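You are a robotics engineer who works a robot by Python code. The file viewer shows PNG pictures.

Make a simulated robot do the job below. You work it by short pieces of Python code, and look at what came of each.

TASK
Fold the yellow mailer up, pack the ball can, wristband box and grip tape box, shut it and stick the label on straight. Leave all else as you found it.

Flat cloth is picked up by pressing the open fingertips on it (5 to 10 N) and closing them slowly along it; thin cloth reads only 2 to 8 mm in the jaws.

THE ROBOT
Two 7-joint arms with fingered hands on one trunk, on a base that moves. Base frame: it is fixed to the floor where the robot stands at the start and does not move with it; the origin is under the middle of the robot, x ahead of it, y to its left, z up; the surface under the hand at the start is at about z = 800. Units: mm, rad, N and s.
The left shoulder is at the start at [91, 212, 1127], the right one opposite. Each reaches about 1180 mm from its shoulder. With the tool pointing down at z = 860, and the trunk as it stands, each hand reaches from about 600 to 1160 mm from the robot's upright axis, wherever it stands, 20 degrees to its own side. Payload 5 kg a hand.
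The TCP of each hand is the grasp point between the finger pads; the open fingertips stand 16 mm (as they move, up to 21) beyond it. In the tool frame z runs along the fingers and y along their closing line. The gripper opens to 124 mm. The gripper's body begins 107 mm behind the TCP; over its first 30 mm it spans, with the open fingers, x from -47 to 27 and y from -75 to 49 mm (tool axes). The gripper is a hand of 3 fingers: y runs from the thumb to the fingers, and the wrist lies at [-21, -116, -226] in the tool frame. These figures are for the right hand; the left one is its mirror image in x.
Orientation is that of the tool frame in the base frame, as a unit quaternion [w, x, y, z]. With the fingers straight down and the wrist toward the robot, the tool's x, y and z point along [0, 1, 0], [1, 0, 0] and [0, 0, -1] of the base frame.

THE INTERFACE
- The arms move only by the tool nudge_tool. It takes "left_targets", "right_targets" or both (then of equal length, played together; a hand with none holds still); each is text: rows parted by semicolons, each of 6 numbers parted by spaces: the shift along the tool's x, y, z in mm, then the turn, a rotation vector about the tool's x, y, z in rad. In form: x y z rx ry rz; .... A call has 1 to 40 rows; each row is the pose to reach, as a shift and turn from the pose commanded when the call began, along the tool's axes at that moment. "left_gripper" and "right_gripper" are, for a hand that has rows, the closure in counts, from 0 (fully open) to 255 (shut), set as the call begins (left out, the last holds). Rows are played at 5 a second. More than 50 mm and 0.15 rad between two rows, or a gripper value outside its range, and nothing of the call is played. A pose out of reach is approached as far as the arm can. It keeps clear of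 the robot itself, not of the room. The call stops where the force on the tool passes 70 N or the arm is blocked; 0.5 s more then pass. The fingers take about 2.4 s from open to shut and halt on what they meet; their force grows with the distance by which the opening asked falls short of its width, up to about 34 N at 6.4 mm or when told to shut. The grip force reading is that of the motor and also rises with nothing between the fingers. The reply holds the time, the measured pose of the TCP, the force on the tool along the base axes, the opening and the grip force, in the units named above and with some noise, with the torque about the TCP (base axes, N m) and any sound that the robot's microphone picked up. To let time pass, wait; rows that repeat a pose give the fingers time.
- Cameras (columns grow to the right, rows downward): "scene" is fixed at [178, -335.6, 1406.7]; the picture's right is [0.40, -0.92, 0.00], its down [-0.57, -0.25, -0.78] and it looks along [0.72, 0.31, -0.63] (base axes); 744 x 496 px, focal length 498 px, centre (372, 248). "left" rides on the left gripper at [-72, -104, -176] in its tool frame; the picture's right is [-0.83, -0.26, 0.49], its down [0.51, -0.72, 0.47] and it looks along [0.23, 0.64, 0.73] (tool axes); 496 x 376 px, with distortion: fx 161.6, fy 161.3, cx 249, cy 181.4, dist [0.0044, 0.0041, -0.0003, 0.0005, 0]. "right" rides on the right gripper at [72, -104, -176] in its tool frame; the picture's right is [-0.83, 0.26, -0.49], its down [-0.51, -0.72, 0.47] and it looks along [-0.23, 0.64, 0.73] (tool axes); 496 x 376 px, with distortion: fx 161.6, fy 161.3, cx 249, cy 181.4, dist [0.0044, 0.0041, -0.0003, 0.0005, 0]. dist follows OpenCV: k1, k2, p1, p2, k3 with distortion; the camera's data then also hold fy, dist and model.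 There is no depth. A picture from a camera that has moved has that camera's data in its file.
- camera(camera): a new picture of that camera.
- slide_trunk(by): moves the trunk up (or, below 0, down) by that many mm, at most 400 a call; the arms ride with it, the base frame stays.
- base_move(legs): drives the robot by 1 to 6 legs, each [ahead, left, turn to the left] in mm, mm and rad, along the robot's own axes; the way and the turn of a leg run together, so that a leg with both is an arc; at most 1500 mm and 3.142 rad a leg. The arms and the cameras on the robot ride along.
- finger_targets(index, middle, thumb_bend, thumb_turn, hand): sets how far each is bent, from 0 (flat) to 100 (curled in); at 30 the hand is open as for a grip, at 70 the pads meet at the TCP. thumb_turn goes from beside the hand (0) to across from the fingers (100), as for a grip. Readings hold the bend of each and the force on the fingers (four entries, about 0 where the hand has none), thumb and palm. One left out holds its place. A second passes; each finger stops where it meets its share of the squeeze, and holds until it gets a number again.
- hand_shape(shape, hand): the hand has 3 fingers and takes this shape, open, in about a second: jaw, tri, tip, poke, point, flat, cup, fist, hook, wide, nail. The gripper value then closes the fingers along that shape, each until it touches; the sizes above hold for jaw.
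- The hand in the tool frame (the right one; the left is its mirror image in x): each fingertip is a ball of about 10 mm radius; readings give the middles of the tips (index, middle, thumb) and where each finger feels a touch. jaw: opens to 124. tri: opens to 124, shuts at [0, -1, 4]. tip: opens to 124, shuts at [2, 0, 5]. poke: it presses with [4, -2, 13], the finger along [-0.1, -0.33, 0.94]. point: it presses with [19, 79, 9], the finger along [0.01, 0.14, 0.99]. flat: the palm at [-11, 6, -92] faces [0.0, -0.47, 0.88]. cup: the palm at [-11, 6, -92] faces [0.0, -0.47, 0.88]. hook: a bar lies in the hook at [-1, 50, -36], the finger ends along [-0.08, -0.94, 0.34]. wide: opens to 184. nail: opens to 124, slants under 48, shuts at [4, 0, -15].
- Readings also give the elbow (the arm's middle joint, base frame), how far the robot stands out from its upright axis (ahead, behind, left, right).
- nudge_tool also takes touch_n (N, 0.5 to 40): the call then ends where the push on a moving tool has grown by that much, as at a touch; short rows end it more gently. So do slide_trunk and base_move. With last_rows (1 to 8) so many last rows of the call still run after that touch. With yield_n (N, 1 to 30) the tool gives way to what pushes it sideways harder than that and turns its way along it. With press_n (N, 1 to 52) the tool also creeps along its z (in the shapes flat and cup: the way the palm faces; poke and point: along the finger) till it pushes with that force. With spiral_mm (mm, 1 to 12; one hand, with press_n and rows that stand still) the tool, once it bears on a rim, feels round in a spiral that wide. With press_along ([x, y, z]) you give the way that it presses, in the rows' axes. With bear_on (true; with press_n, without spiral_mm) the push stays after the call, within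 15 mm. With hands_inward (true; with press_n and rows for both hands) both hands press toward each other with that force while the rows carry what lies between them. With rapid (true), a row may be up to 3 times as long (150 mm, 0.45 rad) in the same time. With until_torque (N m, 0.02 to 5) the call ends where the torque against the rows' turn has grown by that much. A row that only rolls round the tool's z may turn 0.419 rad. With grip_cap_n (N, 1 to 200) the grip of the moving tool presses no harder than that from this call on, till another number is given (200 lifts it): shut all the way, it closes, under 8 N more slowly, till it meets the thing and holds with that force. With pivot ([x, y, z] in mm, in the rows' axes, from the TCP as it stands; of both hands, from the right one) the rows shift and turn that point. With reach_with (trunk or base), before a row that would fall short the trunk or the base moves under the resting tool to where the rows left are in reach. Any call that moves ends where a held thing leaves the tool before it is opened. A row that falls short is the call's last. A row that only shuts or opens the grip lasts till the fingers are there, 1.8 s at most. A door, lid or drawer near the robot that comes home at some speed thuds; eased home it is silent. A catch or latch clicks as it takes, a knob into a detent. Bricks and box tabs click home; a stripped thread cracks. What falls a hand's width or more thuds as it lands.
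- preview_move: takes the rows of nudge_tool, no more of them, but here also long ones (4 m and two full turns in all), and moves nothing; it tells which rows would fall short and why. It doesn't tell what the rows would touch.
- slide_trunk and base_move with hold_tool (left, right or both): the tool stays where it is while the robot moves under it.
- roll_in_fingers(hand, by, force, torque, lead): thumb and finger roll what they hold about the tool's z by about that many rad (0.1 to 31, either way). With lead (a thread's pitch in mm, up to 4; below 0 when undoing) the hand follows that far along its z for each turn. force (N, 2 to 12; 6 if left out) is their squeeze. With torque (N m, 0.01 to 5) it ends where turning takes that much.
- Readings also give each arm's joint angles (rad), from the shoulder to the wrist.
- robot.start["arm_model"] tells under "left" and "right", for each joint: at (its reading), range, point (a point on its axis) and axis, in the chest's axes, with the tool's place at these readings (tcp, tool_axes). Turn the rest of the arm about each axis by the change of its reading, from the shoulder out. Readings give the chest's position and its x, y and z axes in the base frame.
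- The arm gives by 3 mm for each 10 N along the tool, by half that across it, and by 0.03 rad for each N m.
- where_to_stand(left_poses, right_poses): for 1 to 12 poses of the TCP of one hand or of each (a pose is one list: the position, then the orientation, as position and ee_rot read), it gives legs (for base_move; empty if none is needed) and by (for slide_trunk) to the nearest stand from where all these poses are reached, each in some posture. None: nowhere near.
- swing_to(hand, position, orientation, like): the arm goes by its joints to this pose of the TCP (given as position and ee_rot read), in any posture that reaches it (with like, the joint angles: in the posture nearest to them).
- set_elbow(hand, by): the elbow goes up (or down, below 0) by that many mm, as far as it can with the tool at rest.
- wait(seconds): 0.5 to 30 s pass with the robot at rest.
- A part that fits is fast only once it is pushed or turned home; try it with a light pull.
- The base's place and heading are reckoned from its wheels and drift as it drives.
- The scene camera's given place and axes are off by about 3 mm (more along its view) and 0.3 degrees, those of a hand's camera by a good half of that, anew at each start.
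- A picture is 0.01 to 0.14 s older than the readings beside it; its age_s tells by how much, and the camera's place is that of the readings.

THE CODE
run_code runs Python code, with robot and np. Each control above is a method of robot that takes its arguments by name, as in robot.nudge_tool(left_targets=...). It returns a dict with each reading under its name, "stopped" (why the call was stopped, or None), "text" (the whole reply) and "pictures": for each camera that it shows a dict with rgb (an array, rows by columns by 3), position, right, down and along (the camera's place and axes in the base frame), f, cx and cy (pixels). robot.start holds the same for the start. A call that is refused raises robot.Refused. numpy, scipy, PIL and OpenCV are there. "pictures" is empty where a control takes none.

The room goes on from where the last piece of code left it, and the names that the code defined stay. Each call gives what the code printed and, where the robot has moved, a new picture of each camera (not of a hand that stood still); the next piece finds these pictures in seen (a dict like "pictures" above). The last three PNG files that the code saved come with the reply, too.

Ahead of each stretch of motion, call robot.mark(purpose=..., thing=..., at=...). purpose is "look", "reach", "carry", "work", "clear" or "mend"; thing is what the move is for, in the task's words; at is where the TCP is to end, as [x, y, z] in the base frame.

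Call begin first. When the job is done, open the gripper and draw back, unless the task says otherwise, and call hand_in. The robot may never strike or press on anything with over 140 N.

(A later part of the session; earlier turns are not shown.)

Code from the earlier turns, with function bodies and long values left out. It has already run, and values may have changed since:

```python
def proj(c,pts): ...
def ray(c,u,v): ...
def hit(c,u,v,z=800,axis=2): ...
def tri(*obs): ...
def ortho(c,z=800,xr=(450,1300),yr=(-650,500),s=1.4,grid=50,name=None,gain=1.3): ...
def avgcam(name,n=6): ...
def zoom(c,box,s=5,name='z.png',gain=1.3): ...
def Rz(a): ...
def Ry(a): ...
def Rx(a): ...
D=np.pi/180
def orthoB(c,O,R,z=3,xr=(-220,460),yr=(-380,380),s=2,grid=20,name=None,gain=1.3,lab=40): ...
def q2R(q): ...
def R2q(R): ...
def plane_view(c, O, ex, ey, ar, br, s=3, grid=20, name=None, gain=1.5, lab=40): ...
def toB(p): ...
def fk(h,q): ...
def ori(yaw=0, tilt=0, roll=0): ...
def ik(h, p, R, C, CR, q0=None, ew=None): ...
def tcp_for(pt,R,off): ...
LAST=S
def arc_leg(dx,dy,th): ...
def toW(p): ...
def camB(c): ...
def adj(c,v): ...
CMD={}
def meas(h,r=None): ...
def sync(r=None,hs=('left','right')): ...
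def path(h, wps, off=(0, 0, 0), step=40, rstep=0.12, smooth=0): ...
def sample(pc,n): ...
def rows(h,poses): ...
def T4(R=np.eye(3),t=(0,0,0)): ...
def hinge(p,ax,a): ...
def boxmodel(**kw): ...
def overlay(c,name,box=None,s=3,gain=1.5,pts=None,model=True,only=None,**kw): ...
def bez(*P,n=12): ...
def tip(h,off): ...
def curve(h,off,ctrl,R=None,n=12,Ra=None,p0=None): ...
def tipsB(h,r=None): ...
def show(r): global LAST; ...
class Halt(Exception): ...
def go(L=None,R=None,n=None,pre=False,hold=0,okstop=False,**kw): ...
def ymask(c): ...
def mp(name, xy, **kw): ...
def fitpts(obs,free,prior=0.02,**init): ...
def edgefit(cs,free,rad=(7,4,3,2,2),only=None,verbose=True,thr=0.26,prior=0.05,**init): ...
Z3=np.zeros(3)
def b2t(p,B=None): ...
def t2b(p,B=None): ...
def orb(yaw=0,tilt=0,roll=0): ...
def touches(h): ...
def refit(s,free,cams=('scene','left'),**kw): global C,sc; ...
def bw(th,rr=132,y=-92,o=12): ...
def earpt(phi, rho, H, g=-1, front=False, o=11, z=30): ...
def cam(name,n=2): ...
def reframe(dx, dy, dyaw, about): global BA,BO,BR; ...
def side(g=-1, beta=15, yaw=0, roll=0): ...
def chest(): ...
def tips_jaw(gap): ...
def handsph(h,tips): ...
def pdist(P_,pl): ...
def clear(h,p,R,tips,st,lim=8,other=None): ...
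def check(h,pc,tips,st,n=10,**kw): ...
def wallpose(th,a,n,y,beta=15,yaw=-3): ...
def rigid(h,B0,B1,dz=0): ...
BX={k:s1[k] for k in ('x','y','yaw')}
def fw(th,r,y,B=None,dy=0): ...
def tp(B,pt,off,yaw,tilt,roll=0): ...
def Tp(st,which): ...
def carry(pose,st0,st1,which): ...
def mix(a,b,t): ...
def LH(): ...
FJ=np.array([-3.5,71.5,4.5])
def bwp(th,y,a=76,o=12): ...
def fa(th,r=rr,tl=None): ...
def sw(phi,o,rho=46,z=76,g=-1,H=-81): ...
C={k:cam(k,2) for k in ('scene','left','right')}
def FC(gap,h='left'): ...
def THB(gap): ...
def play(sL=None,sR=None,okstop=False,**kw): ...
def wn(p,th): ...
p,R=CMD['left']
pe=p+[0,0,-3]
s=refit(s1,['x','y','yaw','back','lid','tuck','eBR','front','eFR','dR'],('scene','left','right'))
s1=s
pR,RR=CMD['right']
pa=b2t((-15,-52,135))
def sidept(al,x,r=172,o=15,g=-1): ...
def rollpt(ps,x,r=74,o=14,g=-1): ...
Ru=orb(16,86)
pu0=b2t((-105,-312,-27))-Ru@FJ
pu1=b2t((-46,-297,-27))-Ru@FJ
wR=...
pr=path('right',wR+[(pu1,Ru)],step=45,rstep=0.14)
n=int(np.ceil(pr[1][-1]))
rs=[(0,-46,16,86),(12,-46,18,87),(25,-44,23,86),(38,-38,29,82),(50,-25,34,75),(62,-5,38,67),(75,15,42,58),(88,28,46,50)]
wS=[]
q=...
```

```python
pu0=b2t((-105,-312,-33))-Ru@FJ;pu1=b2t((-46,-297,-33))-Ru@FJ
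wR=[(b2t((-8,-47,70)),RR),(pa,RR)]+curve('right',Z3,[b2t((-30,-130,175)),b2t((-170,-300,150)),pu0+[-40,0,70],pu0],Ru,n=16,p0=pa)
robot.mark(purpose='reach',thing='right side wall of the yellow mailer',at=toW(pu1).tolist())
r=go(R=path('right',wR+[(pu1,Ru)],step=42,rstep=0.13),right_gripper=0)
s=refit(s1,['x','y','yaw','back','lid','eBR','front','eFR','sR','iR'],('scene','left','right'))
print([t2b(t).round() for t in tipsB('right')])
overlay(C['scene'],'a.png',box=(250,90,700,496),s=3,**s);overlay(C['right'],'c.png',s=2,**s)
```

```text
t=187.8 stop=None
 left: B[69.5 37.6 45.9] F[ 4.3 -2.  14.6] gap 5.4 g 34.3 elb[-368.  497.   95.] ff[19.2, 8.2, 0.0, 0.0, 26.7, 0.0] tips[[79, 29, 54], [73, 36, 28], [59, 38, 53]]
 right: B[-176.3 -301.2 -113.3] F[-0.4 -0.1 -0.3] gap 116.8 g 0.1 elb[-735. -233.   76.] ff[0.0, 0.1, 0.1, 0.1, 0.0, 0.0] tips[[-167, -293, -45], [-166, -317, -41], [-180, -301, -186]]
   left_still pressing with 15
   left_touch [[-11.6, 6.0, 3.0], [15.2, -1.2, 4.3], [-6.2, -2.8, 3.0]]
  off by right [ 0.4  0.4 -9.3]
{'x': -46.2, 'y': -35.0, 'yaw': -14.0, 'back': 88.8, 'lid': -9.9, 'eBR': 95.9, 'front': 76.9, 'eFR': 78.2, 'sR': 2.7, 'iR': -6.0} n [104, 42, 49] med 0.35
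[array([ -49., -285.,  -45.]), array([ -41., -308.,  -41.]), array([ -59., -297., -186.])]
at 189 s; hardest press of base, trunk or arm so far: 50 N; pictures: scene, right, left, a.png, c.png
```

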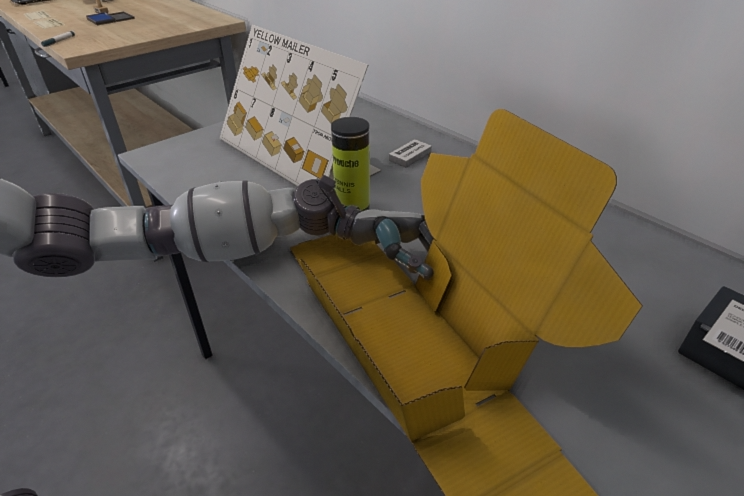

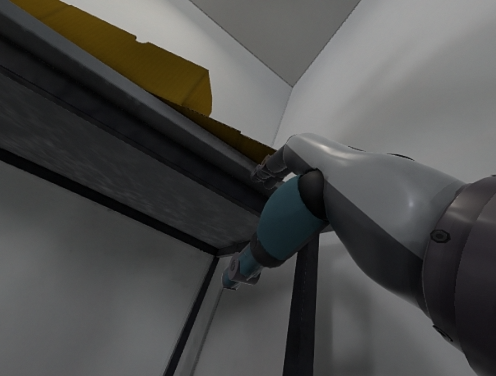

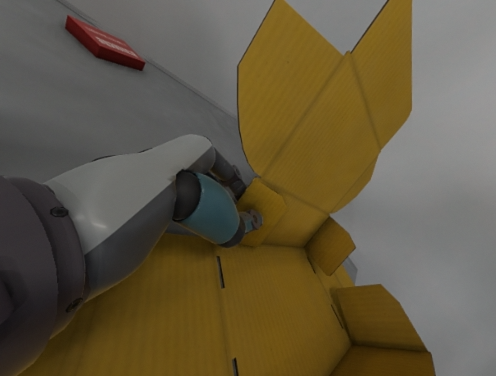

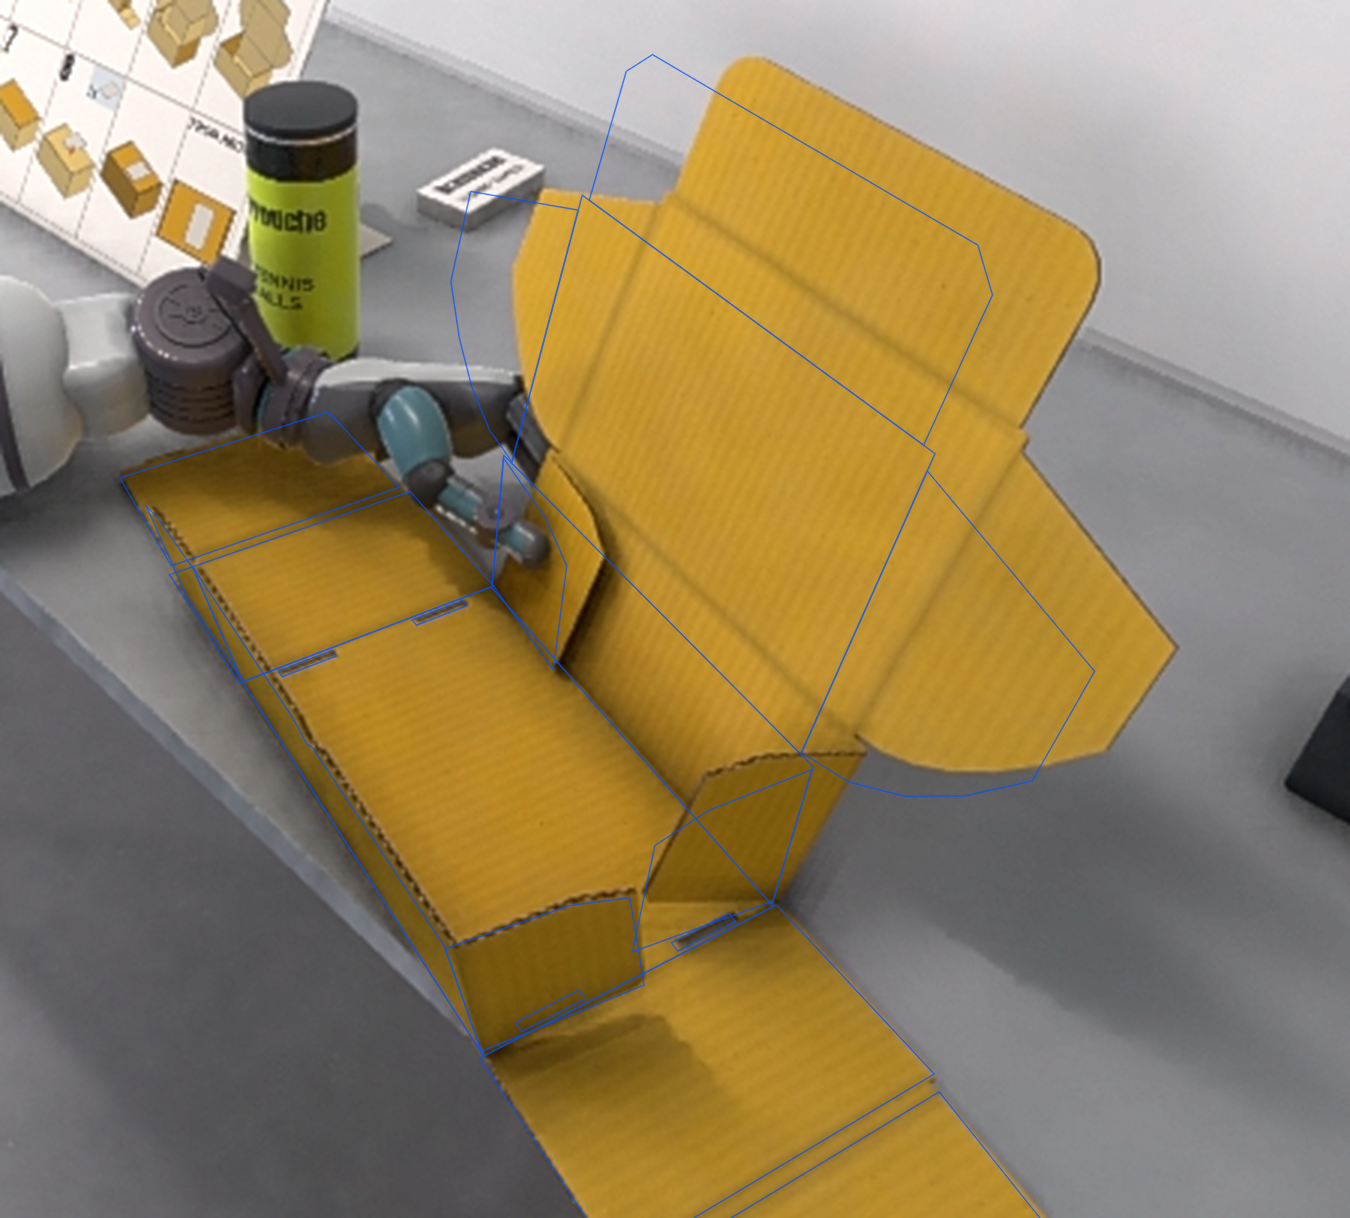

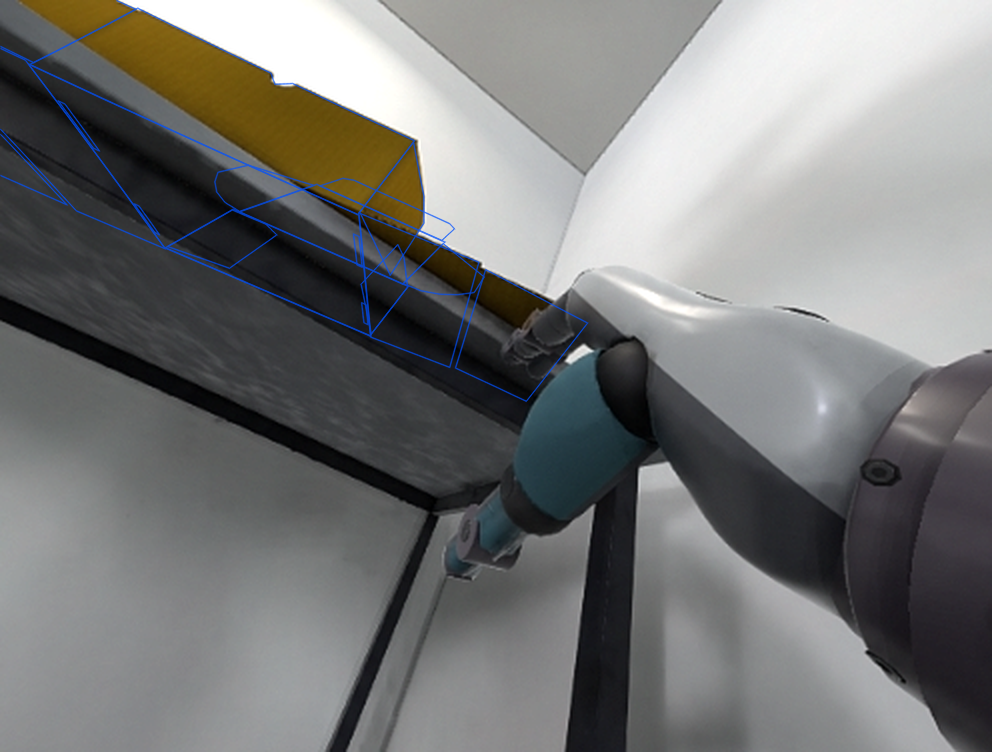

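```python
cs=[C['scene'],C['left']]
s=edgefit(cs,['x','y','yaw','back','lid','tuck','eBR','front','eFR','dR'],rad=(9,7,4,3,2,2),prior=0.05,**{**s,'back':70,'lid':2,'sR':0,'iR':0,'eBR':103})
s1=s;BX.update(x=s['x'],y=s['y'],yaw=s['yaw'])
sync(None,['left']);p,R=CMD['left'];print(t2b(p).round(1),[t2b(t).round() for t in tipsB('left')])
Rn=Rz(BX['yaw']*D)@Ry(-11*D)@Rz(-BX['yaw']*D)@R
pe=p+Rz(BX['yaw']*D)@[-7,0,10]
robot.mark(purpose='mend',thing='back wall of the yellow mailer',at=toW(pe).tolist())
r=go(L=path('left',[(p+[0,0,7],R),(pe,Rn)]),n=5)
print([t2b(t).round() for t in tipsB('left')])
s=refit(s1,['x','y','z','yaw','pitch','back','lid','eBR','front','eFR'],('scene','left'),back=82)
overlay(C['scene'],'a.png',box=(250,90,700,496),s=3,**s)
```

```text
{'x': -46.0, 'y': -36.5, 'yaw': -13.8, 'back': 70.0, 'lid': 1.1, 'tuck': 0.9, 'eBR': 102.2, 'front': 70.4, 'eFR': 81.8, 'dR': -4.6} n [207, 69] med 0.44
[94.5 99.5 45.9] [array([106.,  94.,  54.]), array([98., 99., 28.]), array([84., 97., 53.])]
t=190.2 stop=stopped in row 5 (left hand): the arm was blocked (forearm on something outside); the commanded pose is now the measured one
 left: B[66.7 41.3 59. ] F[ 0.6  0.7 -1.5] gap 7.0 g 23.8 elb[-380.  491.   86.] ff[13.0, 6.9, 0.0, 0.0, 19.2, 0.1] tips[[76, 34, 68], [74, 38, 43], [55, 41, 63]]
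 right: B[-178.6 -302.4 -111.4] F[ 0.1  0.2 -0.2] gap 116.8 g 0.0 elb[-735. -234.   75.] ff[0.0, 0.0, 0.1, 0.0, 0.0, 0.0] tips[[-169, -294, -43], [-168, -318, -39], [-182, -303, -184]]
   left_touch [[-10.0, 6.0, 1.7], [12.8, -2.2, 5.2], [-4.0, -3.8, 2.8]]
   the left forearm leant on something, up to 70 N 
   stopped in row 5 (left hand) the arm was blocked (forearm on something outside); the commanded pose is now the measured one
  off by left [4.1 2.  3.1]
Traceback (most recent call last):
  File "code109", line 8, in <module>
    r=go(L=path('left',[(p+[0,0,7],R),(pe,Rn)]),n=5)
  File "code14", line 31, in go
    if (r['stopped'] and not okstop and 'touch_n' not in kw) or short: raise Halt(str(r['stopped']))
                                                                       ^^^^^^^^^^^^^^^^^^^^^^^^^^^^^
Halt: stopped in row 5 (left hand): the arm was blocked (forearm on something outside); the commanded pose is now the measured one
at 190 s; hardest press of base, trunk or arm so far: 69 N; pictures: scene, left
```

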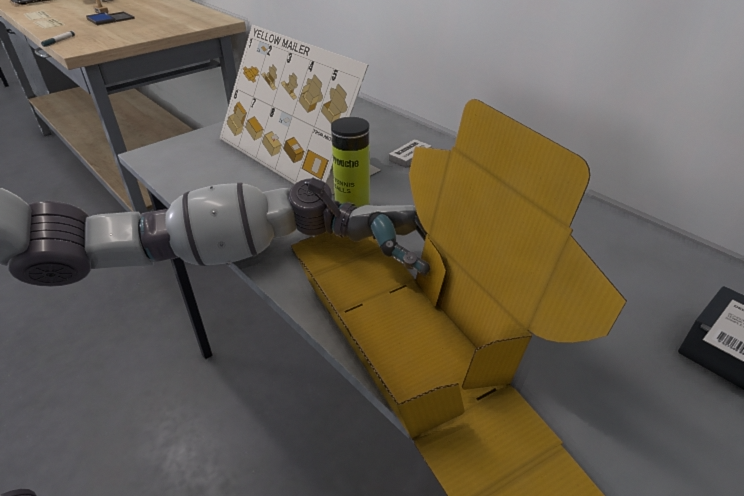

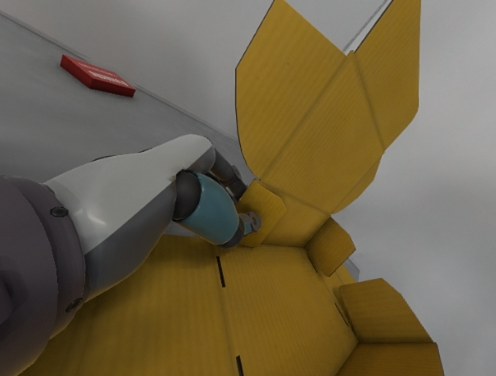

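```python
def arm(h):
    q=LAST[h+'_joint angles'];a,b,pts=fk(h,q);Cc,CR=chest();return (pts@CR.T+Cc)
print(arm('left')[[3,5]].round())
robot.mark(purpose='mend',thing='left elbow clear of the table',at=toW(meas('left')[0]).tolist())
r=robot.set_elbow(hand='left',by=90);show(r);sync(r)
print(arm('left')[[3,5]].round())
print([t2b(t).round() for t in tipsB('left')],(Rz(-BX['yaw']*D)@CMD['left'][1]).round(2))
C={k:cam(k,2) for k in ('scene','left')}
s=edgefit([C['scene'],C['left']],['x','y','z','yaw','pitch','roll','back','lid','tuck','eBR','front','eFR'],rad=(9,7,4,3,2,2),prior=0.05,**{**s1,'back':75})
overlay(C['scene'],'a.png',box=(250,90,700,496),s=3,**s)
```

```text
[[-383.  489.   89.]
 [  11.  288.   83.]]
t=192.2 stop=None
 left: B[69.8 42.1 58. ] F[-1.  -0.4 -0.2] gap 5.5 g 27.4 elb[-308.  576.  180.] ff[17.6, 7.3, 0.1, 0.0, 24.5, 0.0] tips[[78, 35, 68], [77, 39, 41], [58, 42, 62]]
 right: B[-174.  -301.8 -113.1] F[-0.7  0.9 -0.2] gap 116.8 g 0.0 elb[-733. -229.   77.] ff[0.0, 0.0, 0.1, 0.0, 0.0, 0.0] tips[[-165, -293, -45], [-163, -318, -41], [-178, -302, -186]]
   left_touch [[-11.5, 5.4, 2.8], [14.1, -0.9, 5.3], [-3.7, -3.8, 2.6]]
   the left forearm leant on something, up to 25 N 
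[[-307.  578.  180.]
 [  16.  290.   83.]]
[array([103.,  99.,  68.]), array([102., 102.,  41.]), array([ 82., 101.,  62.])] [[ 0.14  0.99  0.01]
 [ 0.26 -0.03 -0.96]
 [-0.95  0.14 -0.27]]
{'x': -35.3, 'y': -32.8, 'z': -0.1, 'yaw': -14.8, 'pitch': -4.8, 'roll': -0.0, 'back': 78.2, 'lid': 0.9, 'tuck': -0.1, 'eBR': 102.3, 'front': 75.3, 'eFR': 87.4} n [195, 63] med 0.29
at 193 s; hardest press of base, trunk or arm so far: 69 N; pictures: scene, left, a.png
```

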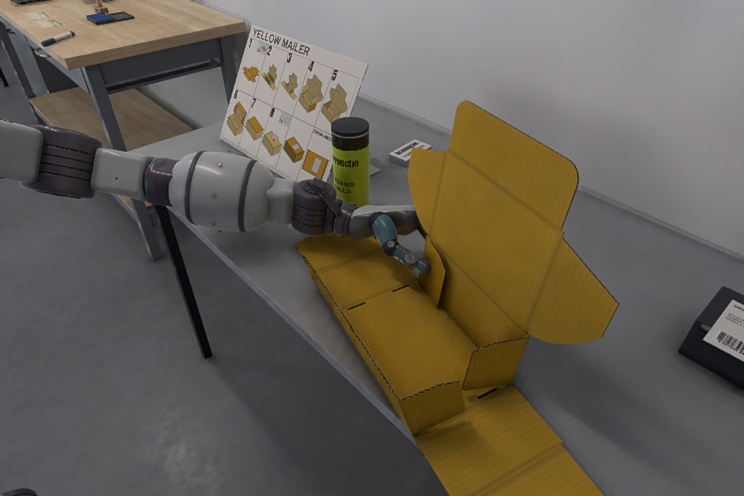

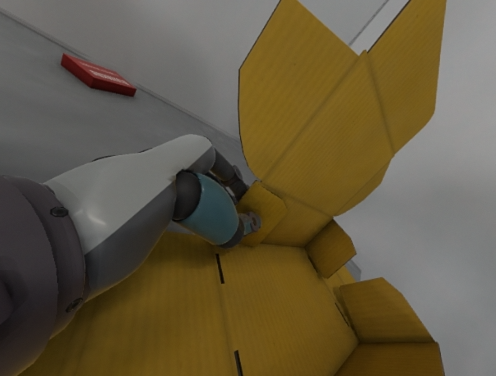

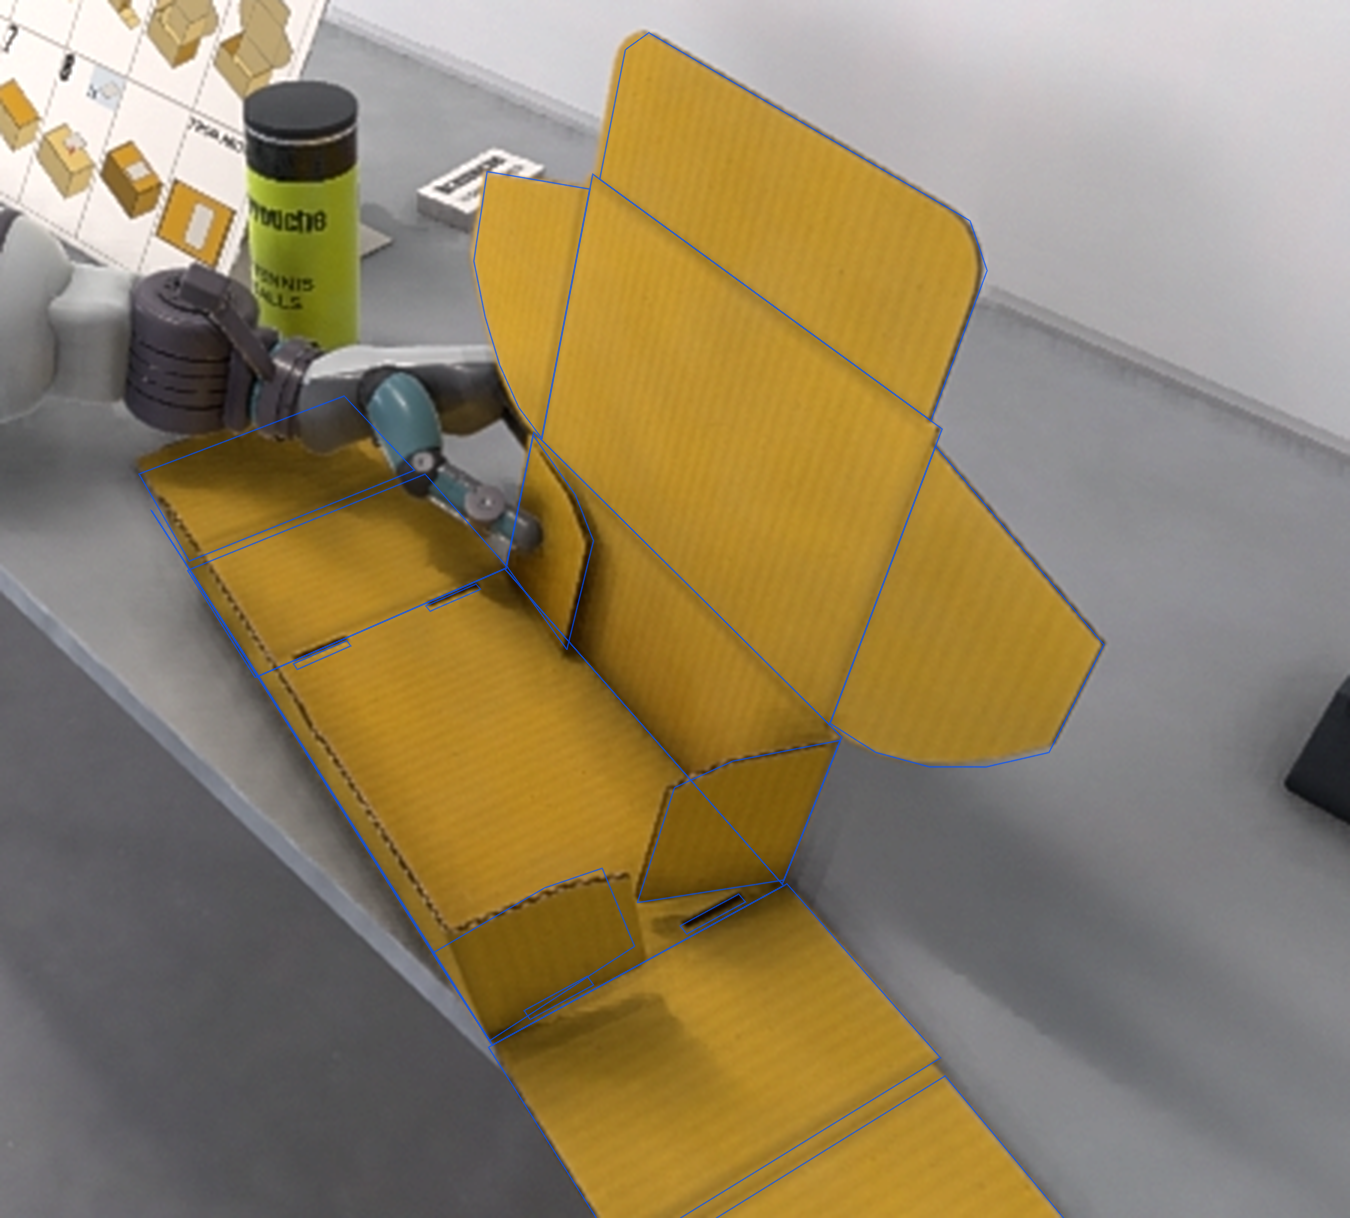

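```python
s1={**s,'pitch':0,'z':0,'front':80,'eFR':82};BX.update(x=s['x'],y=s['y'],yaw=s['yaw'])
p,R=CMD['left'];ex=Rz(BX['yaw']*D)@[1,0,0];print(t2b(p).round(1))
pe=p+[0,0,-10]-ex*7
robot.mark(purpose='mend',thing='back wall of the yellow mailer',at=toW(pe).tolist())
r=go(L=path('left',[(p+[0,0,-8.5],R),(pe,R)]),n=5,hold=1)
print([t2b(t).round() for t in tipsB('left')],arm('left')[[3,5]].round())
s=refit(s1,['x','y','z','yaw','pitch','back','lid','eBR','front','eFR'],('scene','left'),back=87)
overlay(C['scene'],'a.png',box=(250,90,700,496),s=3,**s)
```

```text
[82.5 99.3 58. ]
t=194.8 stop=None
 left: B[64.2 43.6 50.8] F[ 1.9 -0.8  4.9] gap 3.7 g 33.8 elb[-324.  571.  161.] ff[17.2, 10.4, 0.0, 0.0, 26.4, 0.1] tips[[73, 37, 58], [72, 40, 34], [53, 43, 54]]
 right: B[-174.4 -301.6 -113.3] F[-0.7  0.3  0.8] gap 116.8 g 0.1 elb[-733. -229.   77.] ff[0.1, 0.1, 0.0, 0.1, 0.0, 0.0] tips[[-165, -293, -45], [-164, -318, -41], [-178, -302, -186]]
   left_touch [[-8.9, 5.0, 2.4], [14.2, -0.9, 6.4], [-3.9, -3.2, 2.8]]
  off by left [ 1.1 -0.4  2.8]
[array([87., 95., 58.]), array([85., 98., 34.]), array([66., 96., 54.])] [[-321.  574.  163.]
 [   8.  292.   73.]]
{'x': -42.4, 'y': -34.4, 'z': -2.0, 'yaw': -13.5, 'pitch': -2.9, 'back': 77.9, 'lid': 1.2, 'eBR': 100.6, 'front': 76.1, 'eFR': 84.4} n [170, 75] med 0.46
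at 195 s; hardest press of base, trunk or arm so far: 69 N; pictures: scene, left, a.png
```

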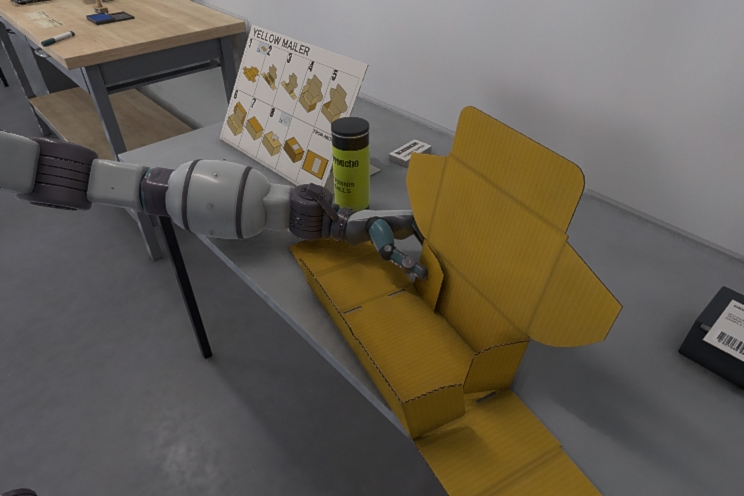

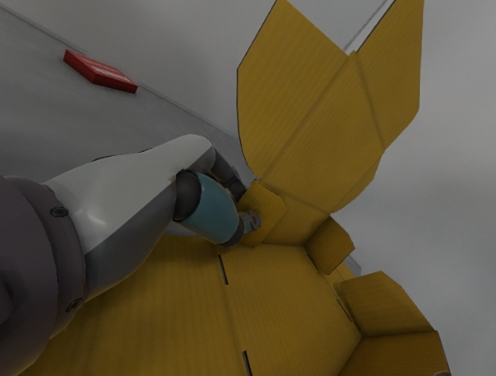

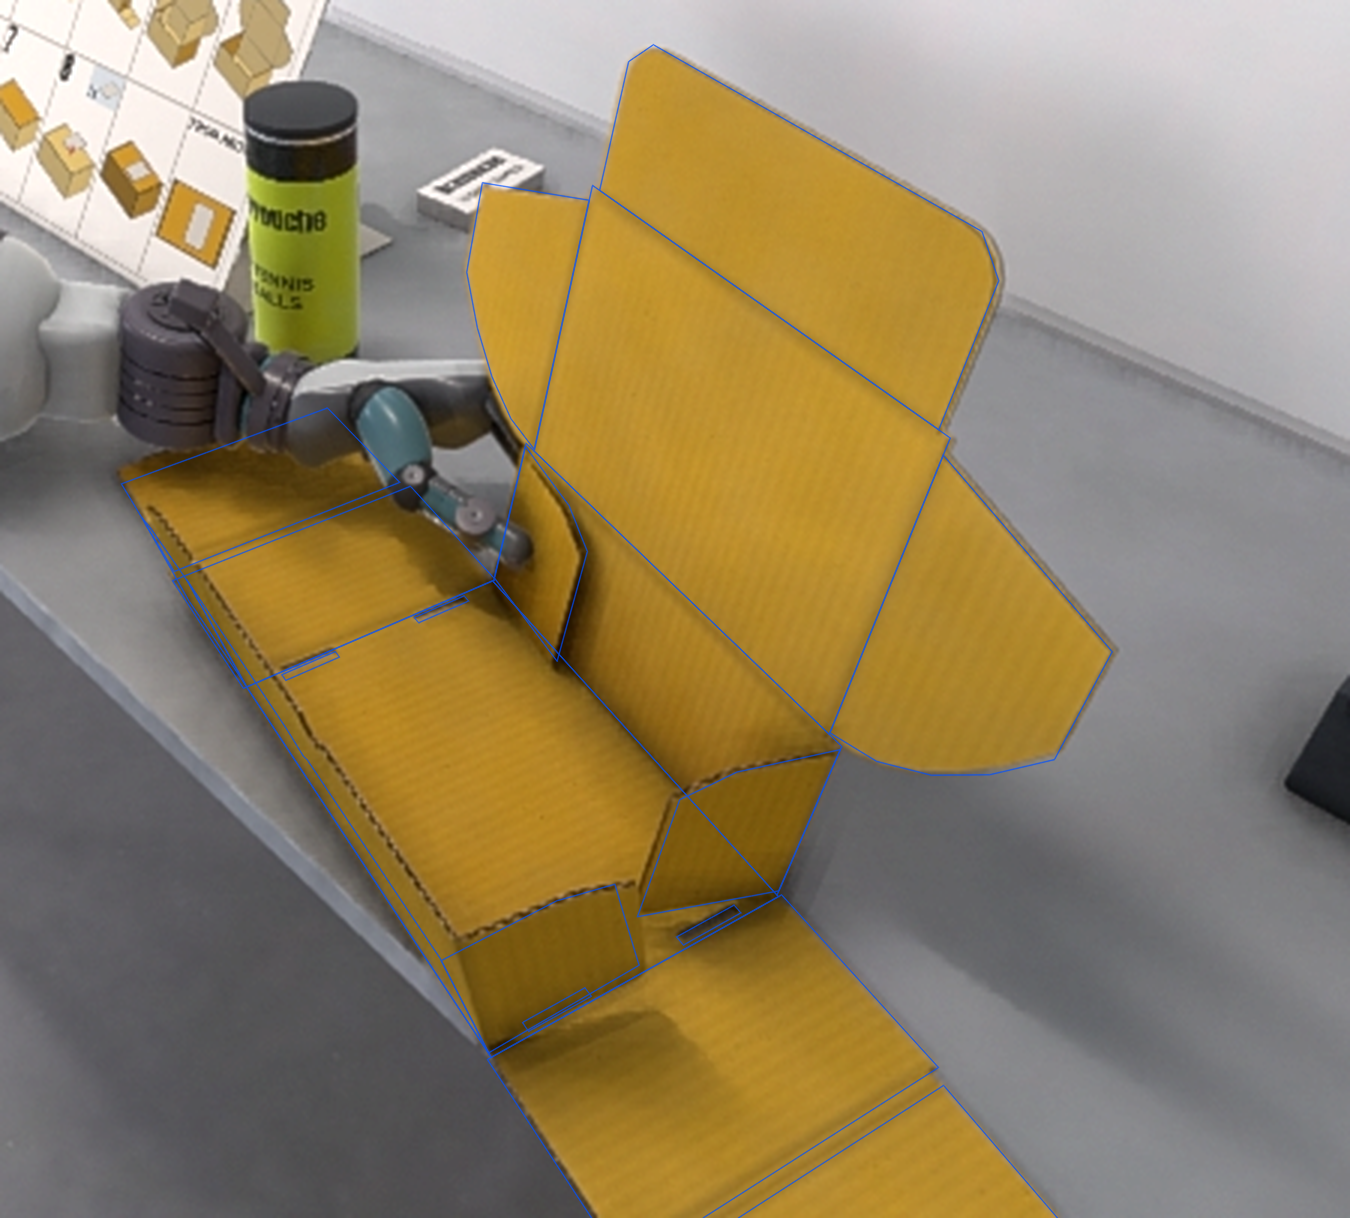

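```python
s1={**s,'pitch':0,'z':0,'front':80,'eFR':83,'back':80};BX.update(x=s['x'],y=s['y'],yaw=s['yaw'])
rs=[(0,-50,16,86),(12,-48,18,87),(25,-44,23,86),(38,-38,29,82)]
wS=[]
for al,x,yw,tl in rs:
    R_=orb(yw,tl);wS.append((sidept(al,x,r=171,o=18+3*(al/88)**2),R_))
robot.mark(purpose='work',thing='right side wall of the yellow mailer',at=toW(wS[-1][0]-wS[-1][1]@FJ).tolist())
r=go(R=path('right',wS,FJ,step=18))
print([t2b(t).round() for t in tipsB('right')])
s=refit(s1,['x','y','z','yaw','pitch','roll','back','front','sR','iR'],('scene','left','right'),sR=35)
overlay(C['scene'],'a.png',box=(250,90,700,496),s=3,**s);overlay(C['right'],'c.png',s=2,**s)
```

```text
t=198.4 stop=None
 left: B[63.8 43.3 48. ] F[1.8 0.5 3.2] gap 3.3 g 34.3 elb[-324.  571.  161.] ff[17.5, 8.9, 0.0, 0.0, 25.7, 0.0] tips[[74, 35, 55], [69, 41, 33], [52, 43, 53]]
 right: B[-160.3 -291.6   22.8] F[ 0.1 -0.9 -0.1] gap 117.1 g 0.0 elb[-762. -330.  168.] ff[1.1, 0.0, 0.1, 0.0, 0.1, 0.0] tips[[-150, -279, 93], [-141, -303, 94], [-168, -294, -49]]
   left_touch [[-9.6, 5.7, 2.8], [13.6, -2.1, 5.2], [-4.8, -2.9, 3.1]]
   right_touch [[14.7, 79.5, 9.4], None, None]
[array([ -47., -263.,   93.]), array([ -34., -284.,   94.]), array([ -62., -282.,  -49.])]
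{'x': -46.5, 'y': -32.9, 'z': 5.5, 'yaw': -14.0, 'pitch': 3.0, 'roll': -1.3, 'back': 79.2, 'front': 71.2, 'sR': 34.2, 'iR': -1.0} n [168, 55, 38] med 0.55
at 199 s; hardest press of base, trunk or arm so far: 69 N; pictures: scene, right, a.png, c.png
```

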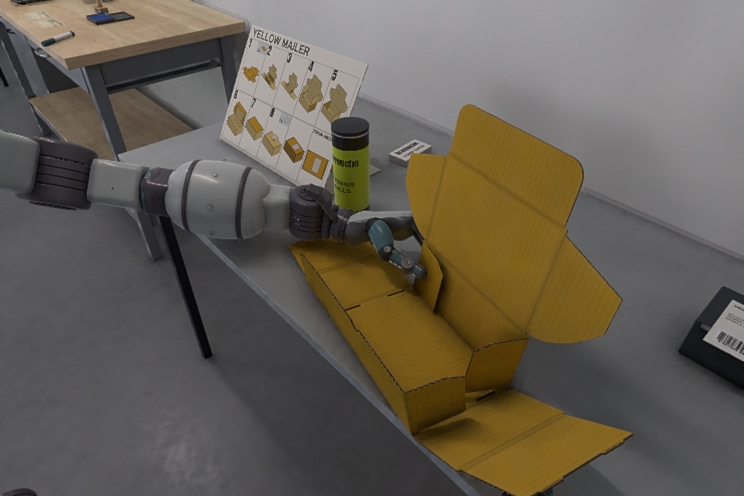

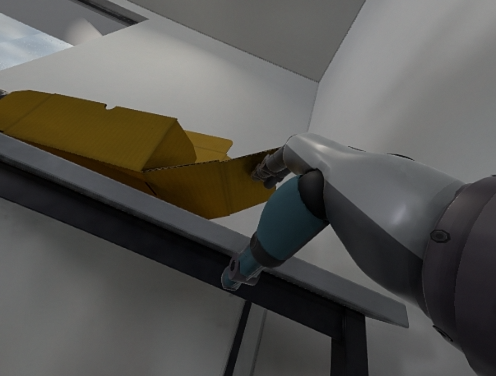

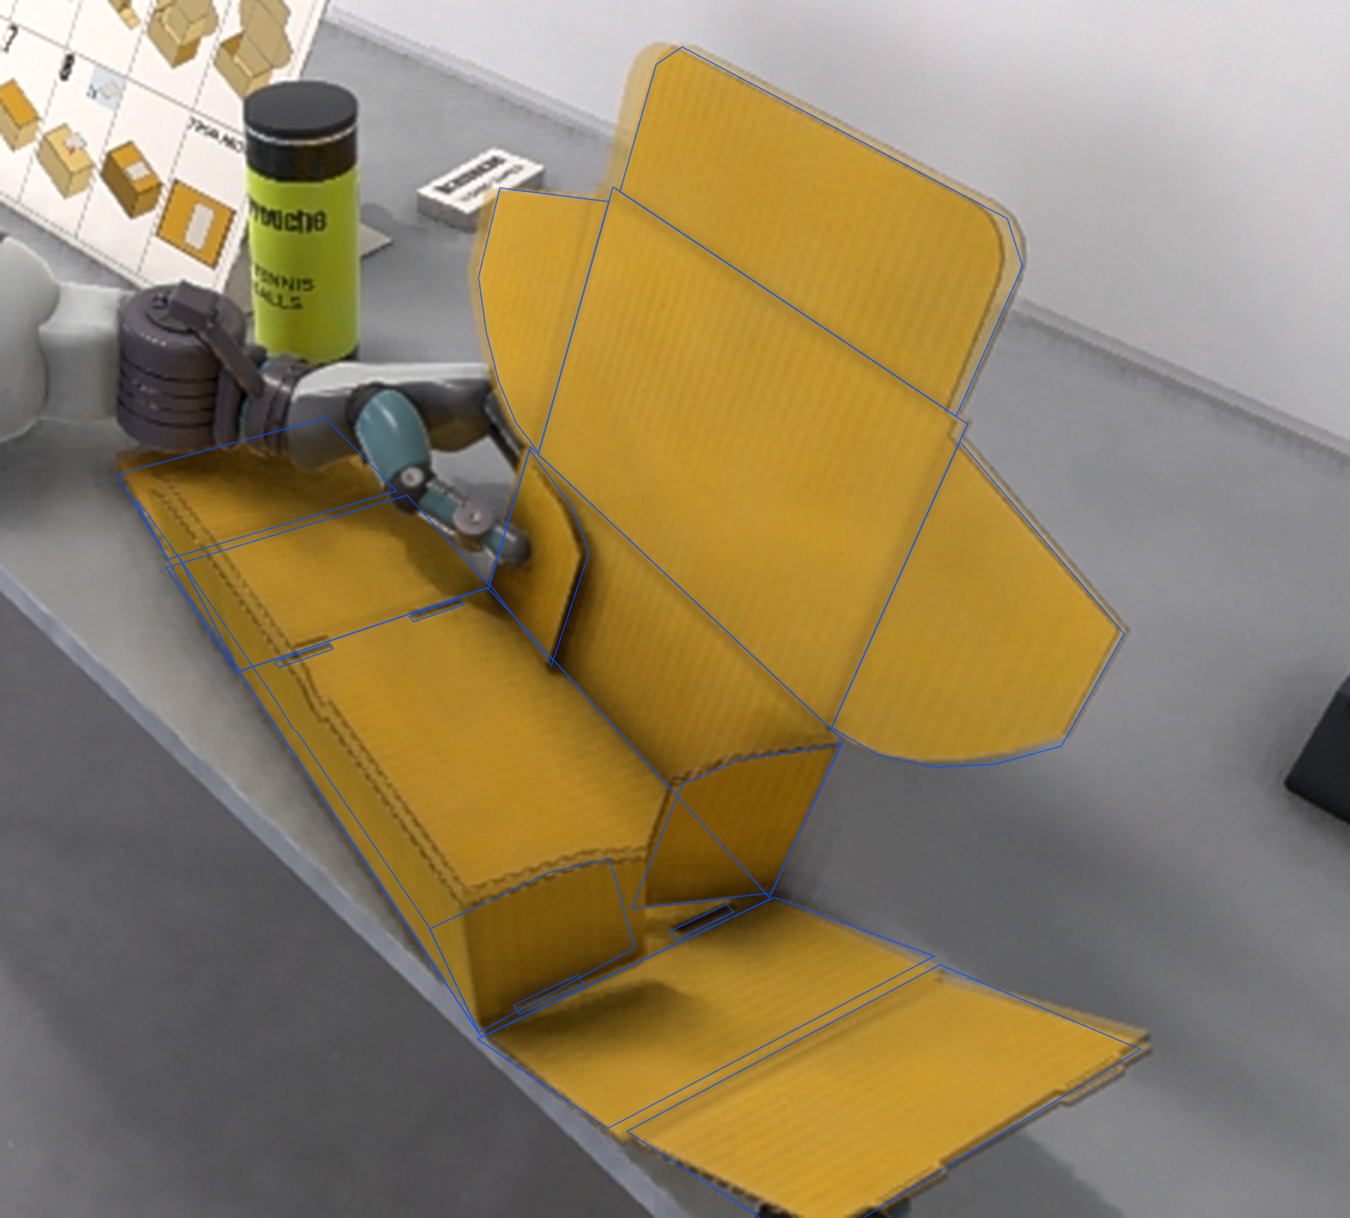

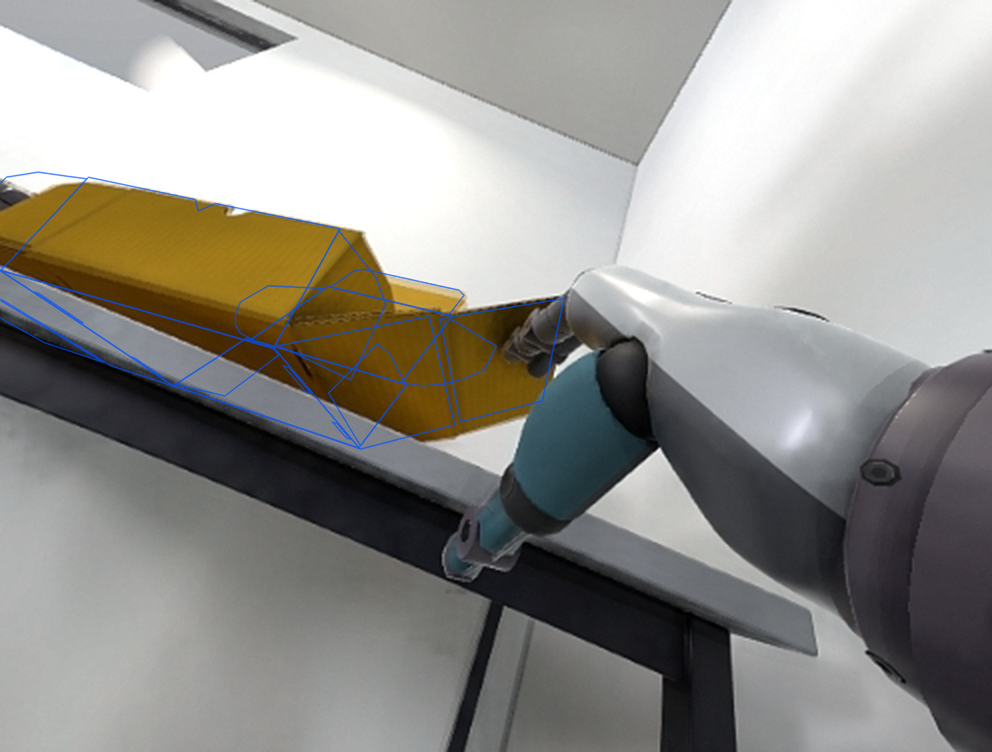

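```python
C={k:cam(k,1) for k in ('scene','left','right')}
s=edgefit([C[k] for k in C],['x','y','z','yaw','pitch','roll','back','front','sR','iR','eFR','eBR'],rad=(12,9,7,4,3,2,2),prior=0.03,**{**s,'pitch':10,'z':13,'back':85,'front':80,'sR':28})
overlay(C['scene'],'a.png',box=(250,90,700,496),s=3,**s);overlay(C['right'],'c.png',s=2,**s);overlay(C['left'],'b.png',s=2,**s)
```

```text
{'x': -49.0, 'y': -34.5, 'z': 6.1, 'yaw': -13.3, 'pitch': 1.5, 'roll': -1.1, 'back': 75.6, 'front': 81.3, 'sR': 30.2, 'iR': 10.6, 'eFR': -778.1, 'eBR': 101.6} n [149, 88, 57] med 0.52
at 202 s; hardest press of base, trunk or arm so far: 69 N; pictures: a.png, c.png, b.png
```

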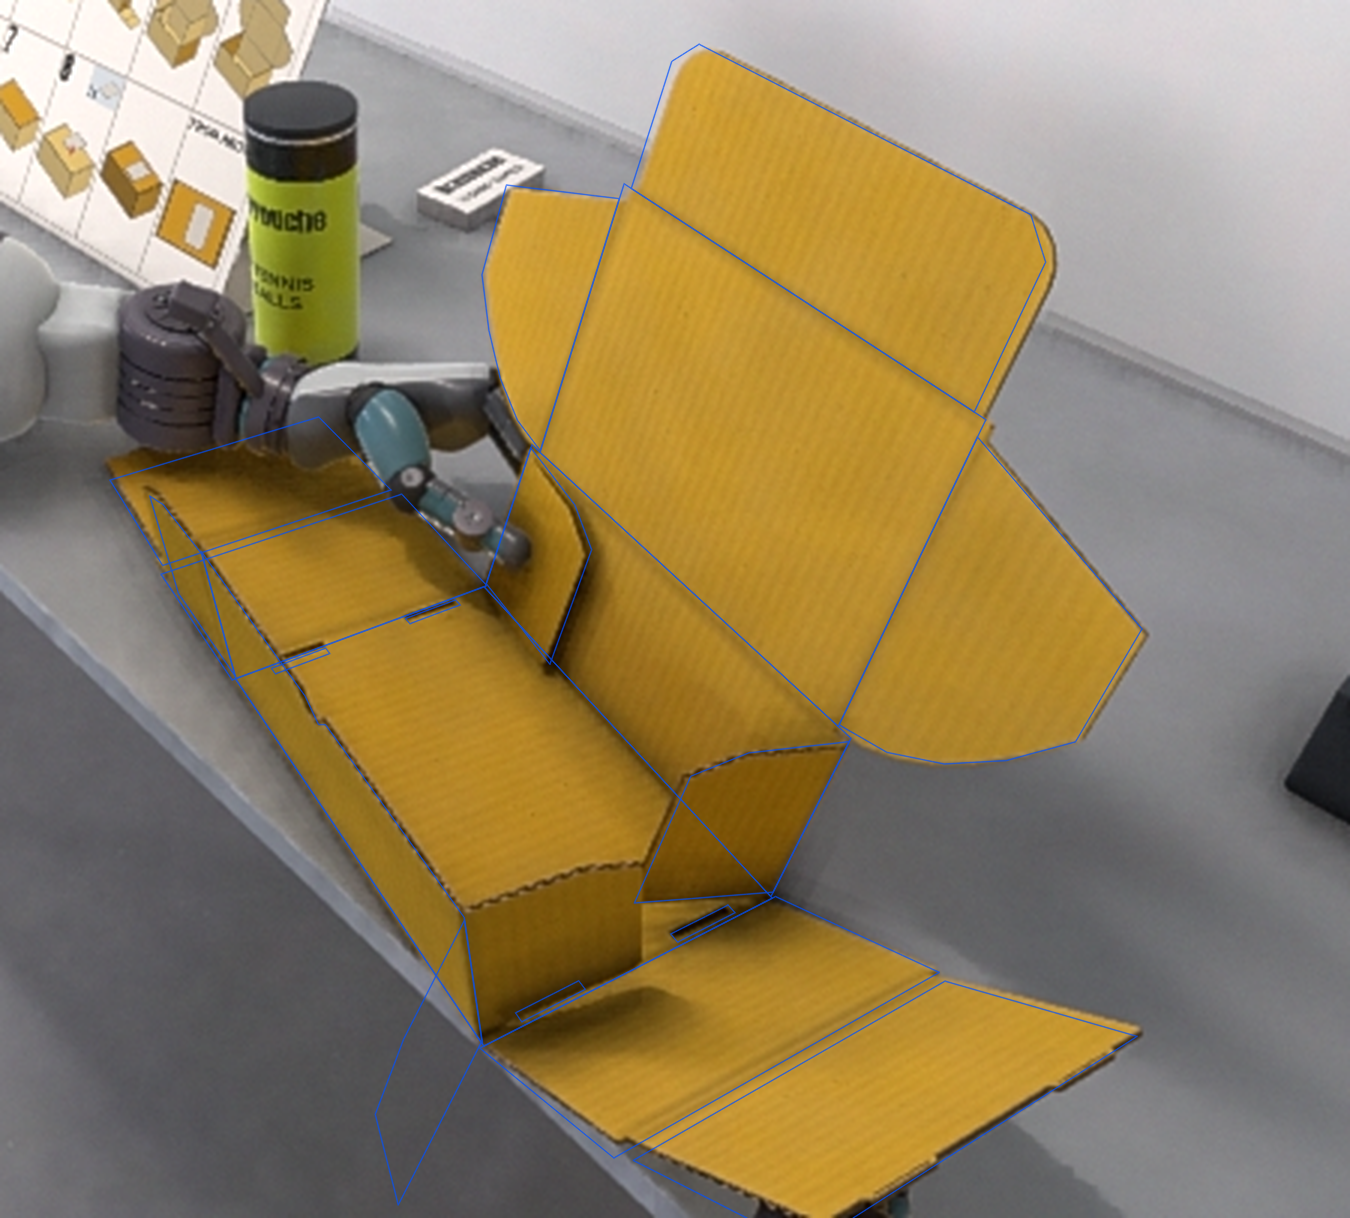

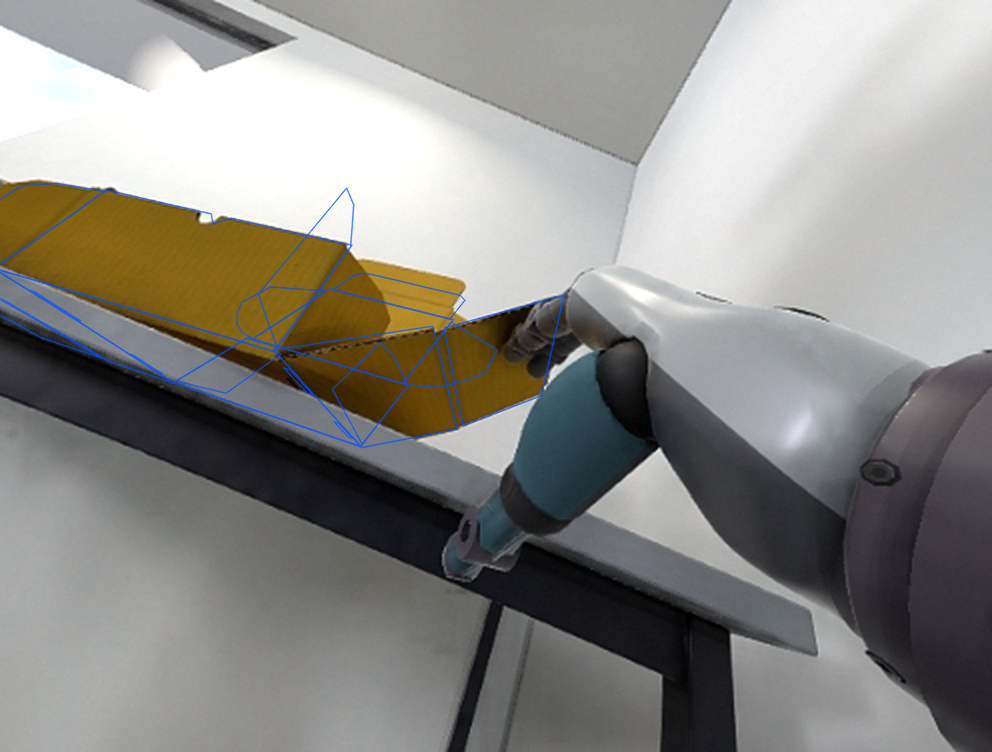

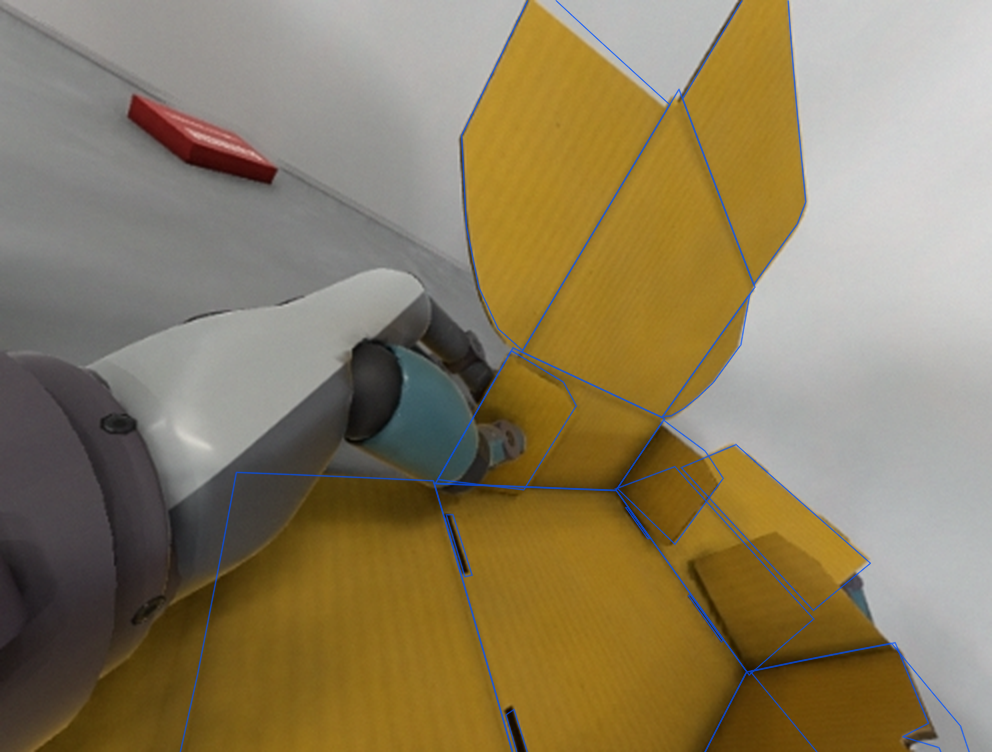

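```python
s1={**s,'eFR':84};BX.update(x=s['x'],y=s['y'],yaw=s['yaw'])
print(LAST['left_bend'])
robot.mark(purpose='mend',thing='back wall of the yellow mailer',at=toW(meas('left')[0]).tolist())
r=robot.finger_targets(hand='left',middle=63,index=85);show(r);print(r['left_bend'],r['left_fingertips'])
C={k:cam(k,1) for k in ('scene','left','right')}
s=edgefit([C[k] for k in C],['x','y','z','yaw','pitch','roll','back','front','sR','iR','eBR'],rad=(12,9,7,4,3,2,2),prior=0.03,**{**s1,'back':82})
overlay(C['scene'],'a.png',box=(250,90,700,496),s=3,**s)
```

```text
[70.0, 71.0, 68.0, 99.0]
t=203.0 stop=None
 left: B[61.9 42.8 51.3] F[-1.9 -1.3  8.3] gap 6.3 g 20.0 elb[-324.  571.  161.] ff[19.8, 0.1, 0.1, 0.0, 19.7, 0.0] tips[[73, 35, 57], [79, 35, 37], [54, 43, 54]]
 right: B[-160.1 -291.5   23.1] F[-0.1 -0.2 -0.9] gap 114.9 g 0.1 elb[-763. -331.  166.] ff[0.9, 0.0, 0.0, 0.0, 0.0, 0.0] tips[[-150, -278, 92], [-141, -303, 94], [-168, -294, -49]]
   left_mean force [-0.98, -0.31, 5.42]
   left_touch [[-5.8, 7.9, 3.2], None, [-3.8, -0.2, 2.1]]
   right_mean force [-0.35, -0.27, -0.59]
   right_touch [[13.6, 79.7, 10.5], None, None]
[69.0, 65.0, 68.0, 100.0] [[-5.2, 13.8, 3.5], [15.6, 16.3, 7.5], [-4.5, -7.1, 0.6]]
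{'x': -36.7, 'y': -33.6, 'z': -0.2, 'yaw': -16.4, 'pitch': -2.4, 'roll': -1.3, 'back': 87.6, 'front': 73.6, 'sR': 31.6, 'iR': 8.5, 'eBR': 49.2} n [204, 68, 68] med 0.42
at 204 s; hardest press of base, trunk or arm so far: 69 N; pictures: scene, right, left, a.png
```

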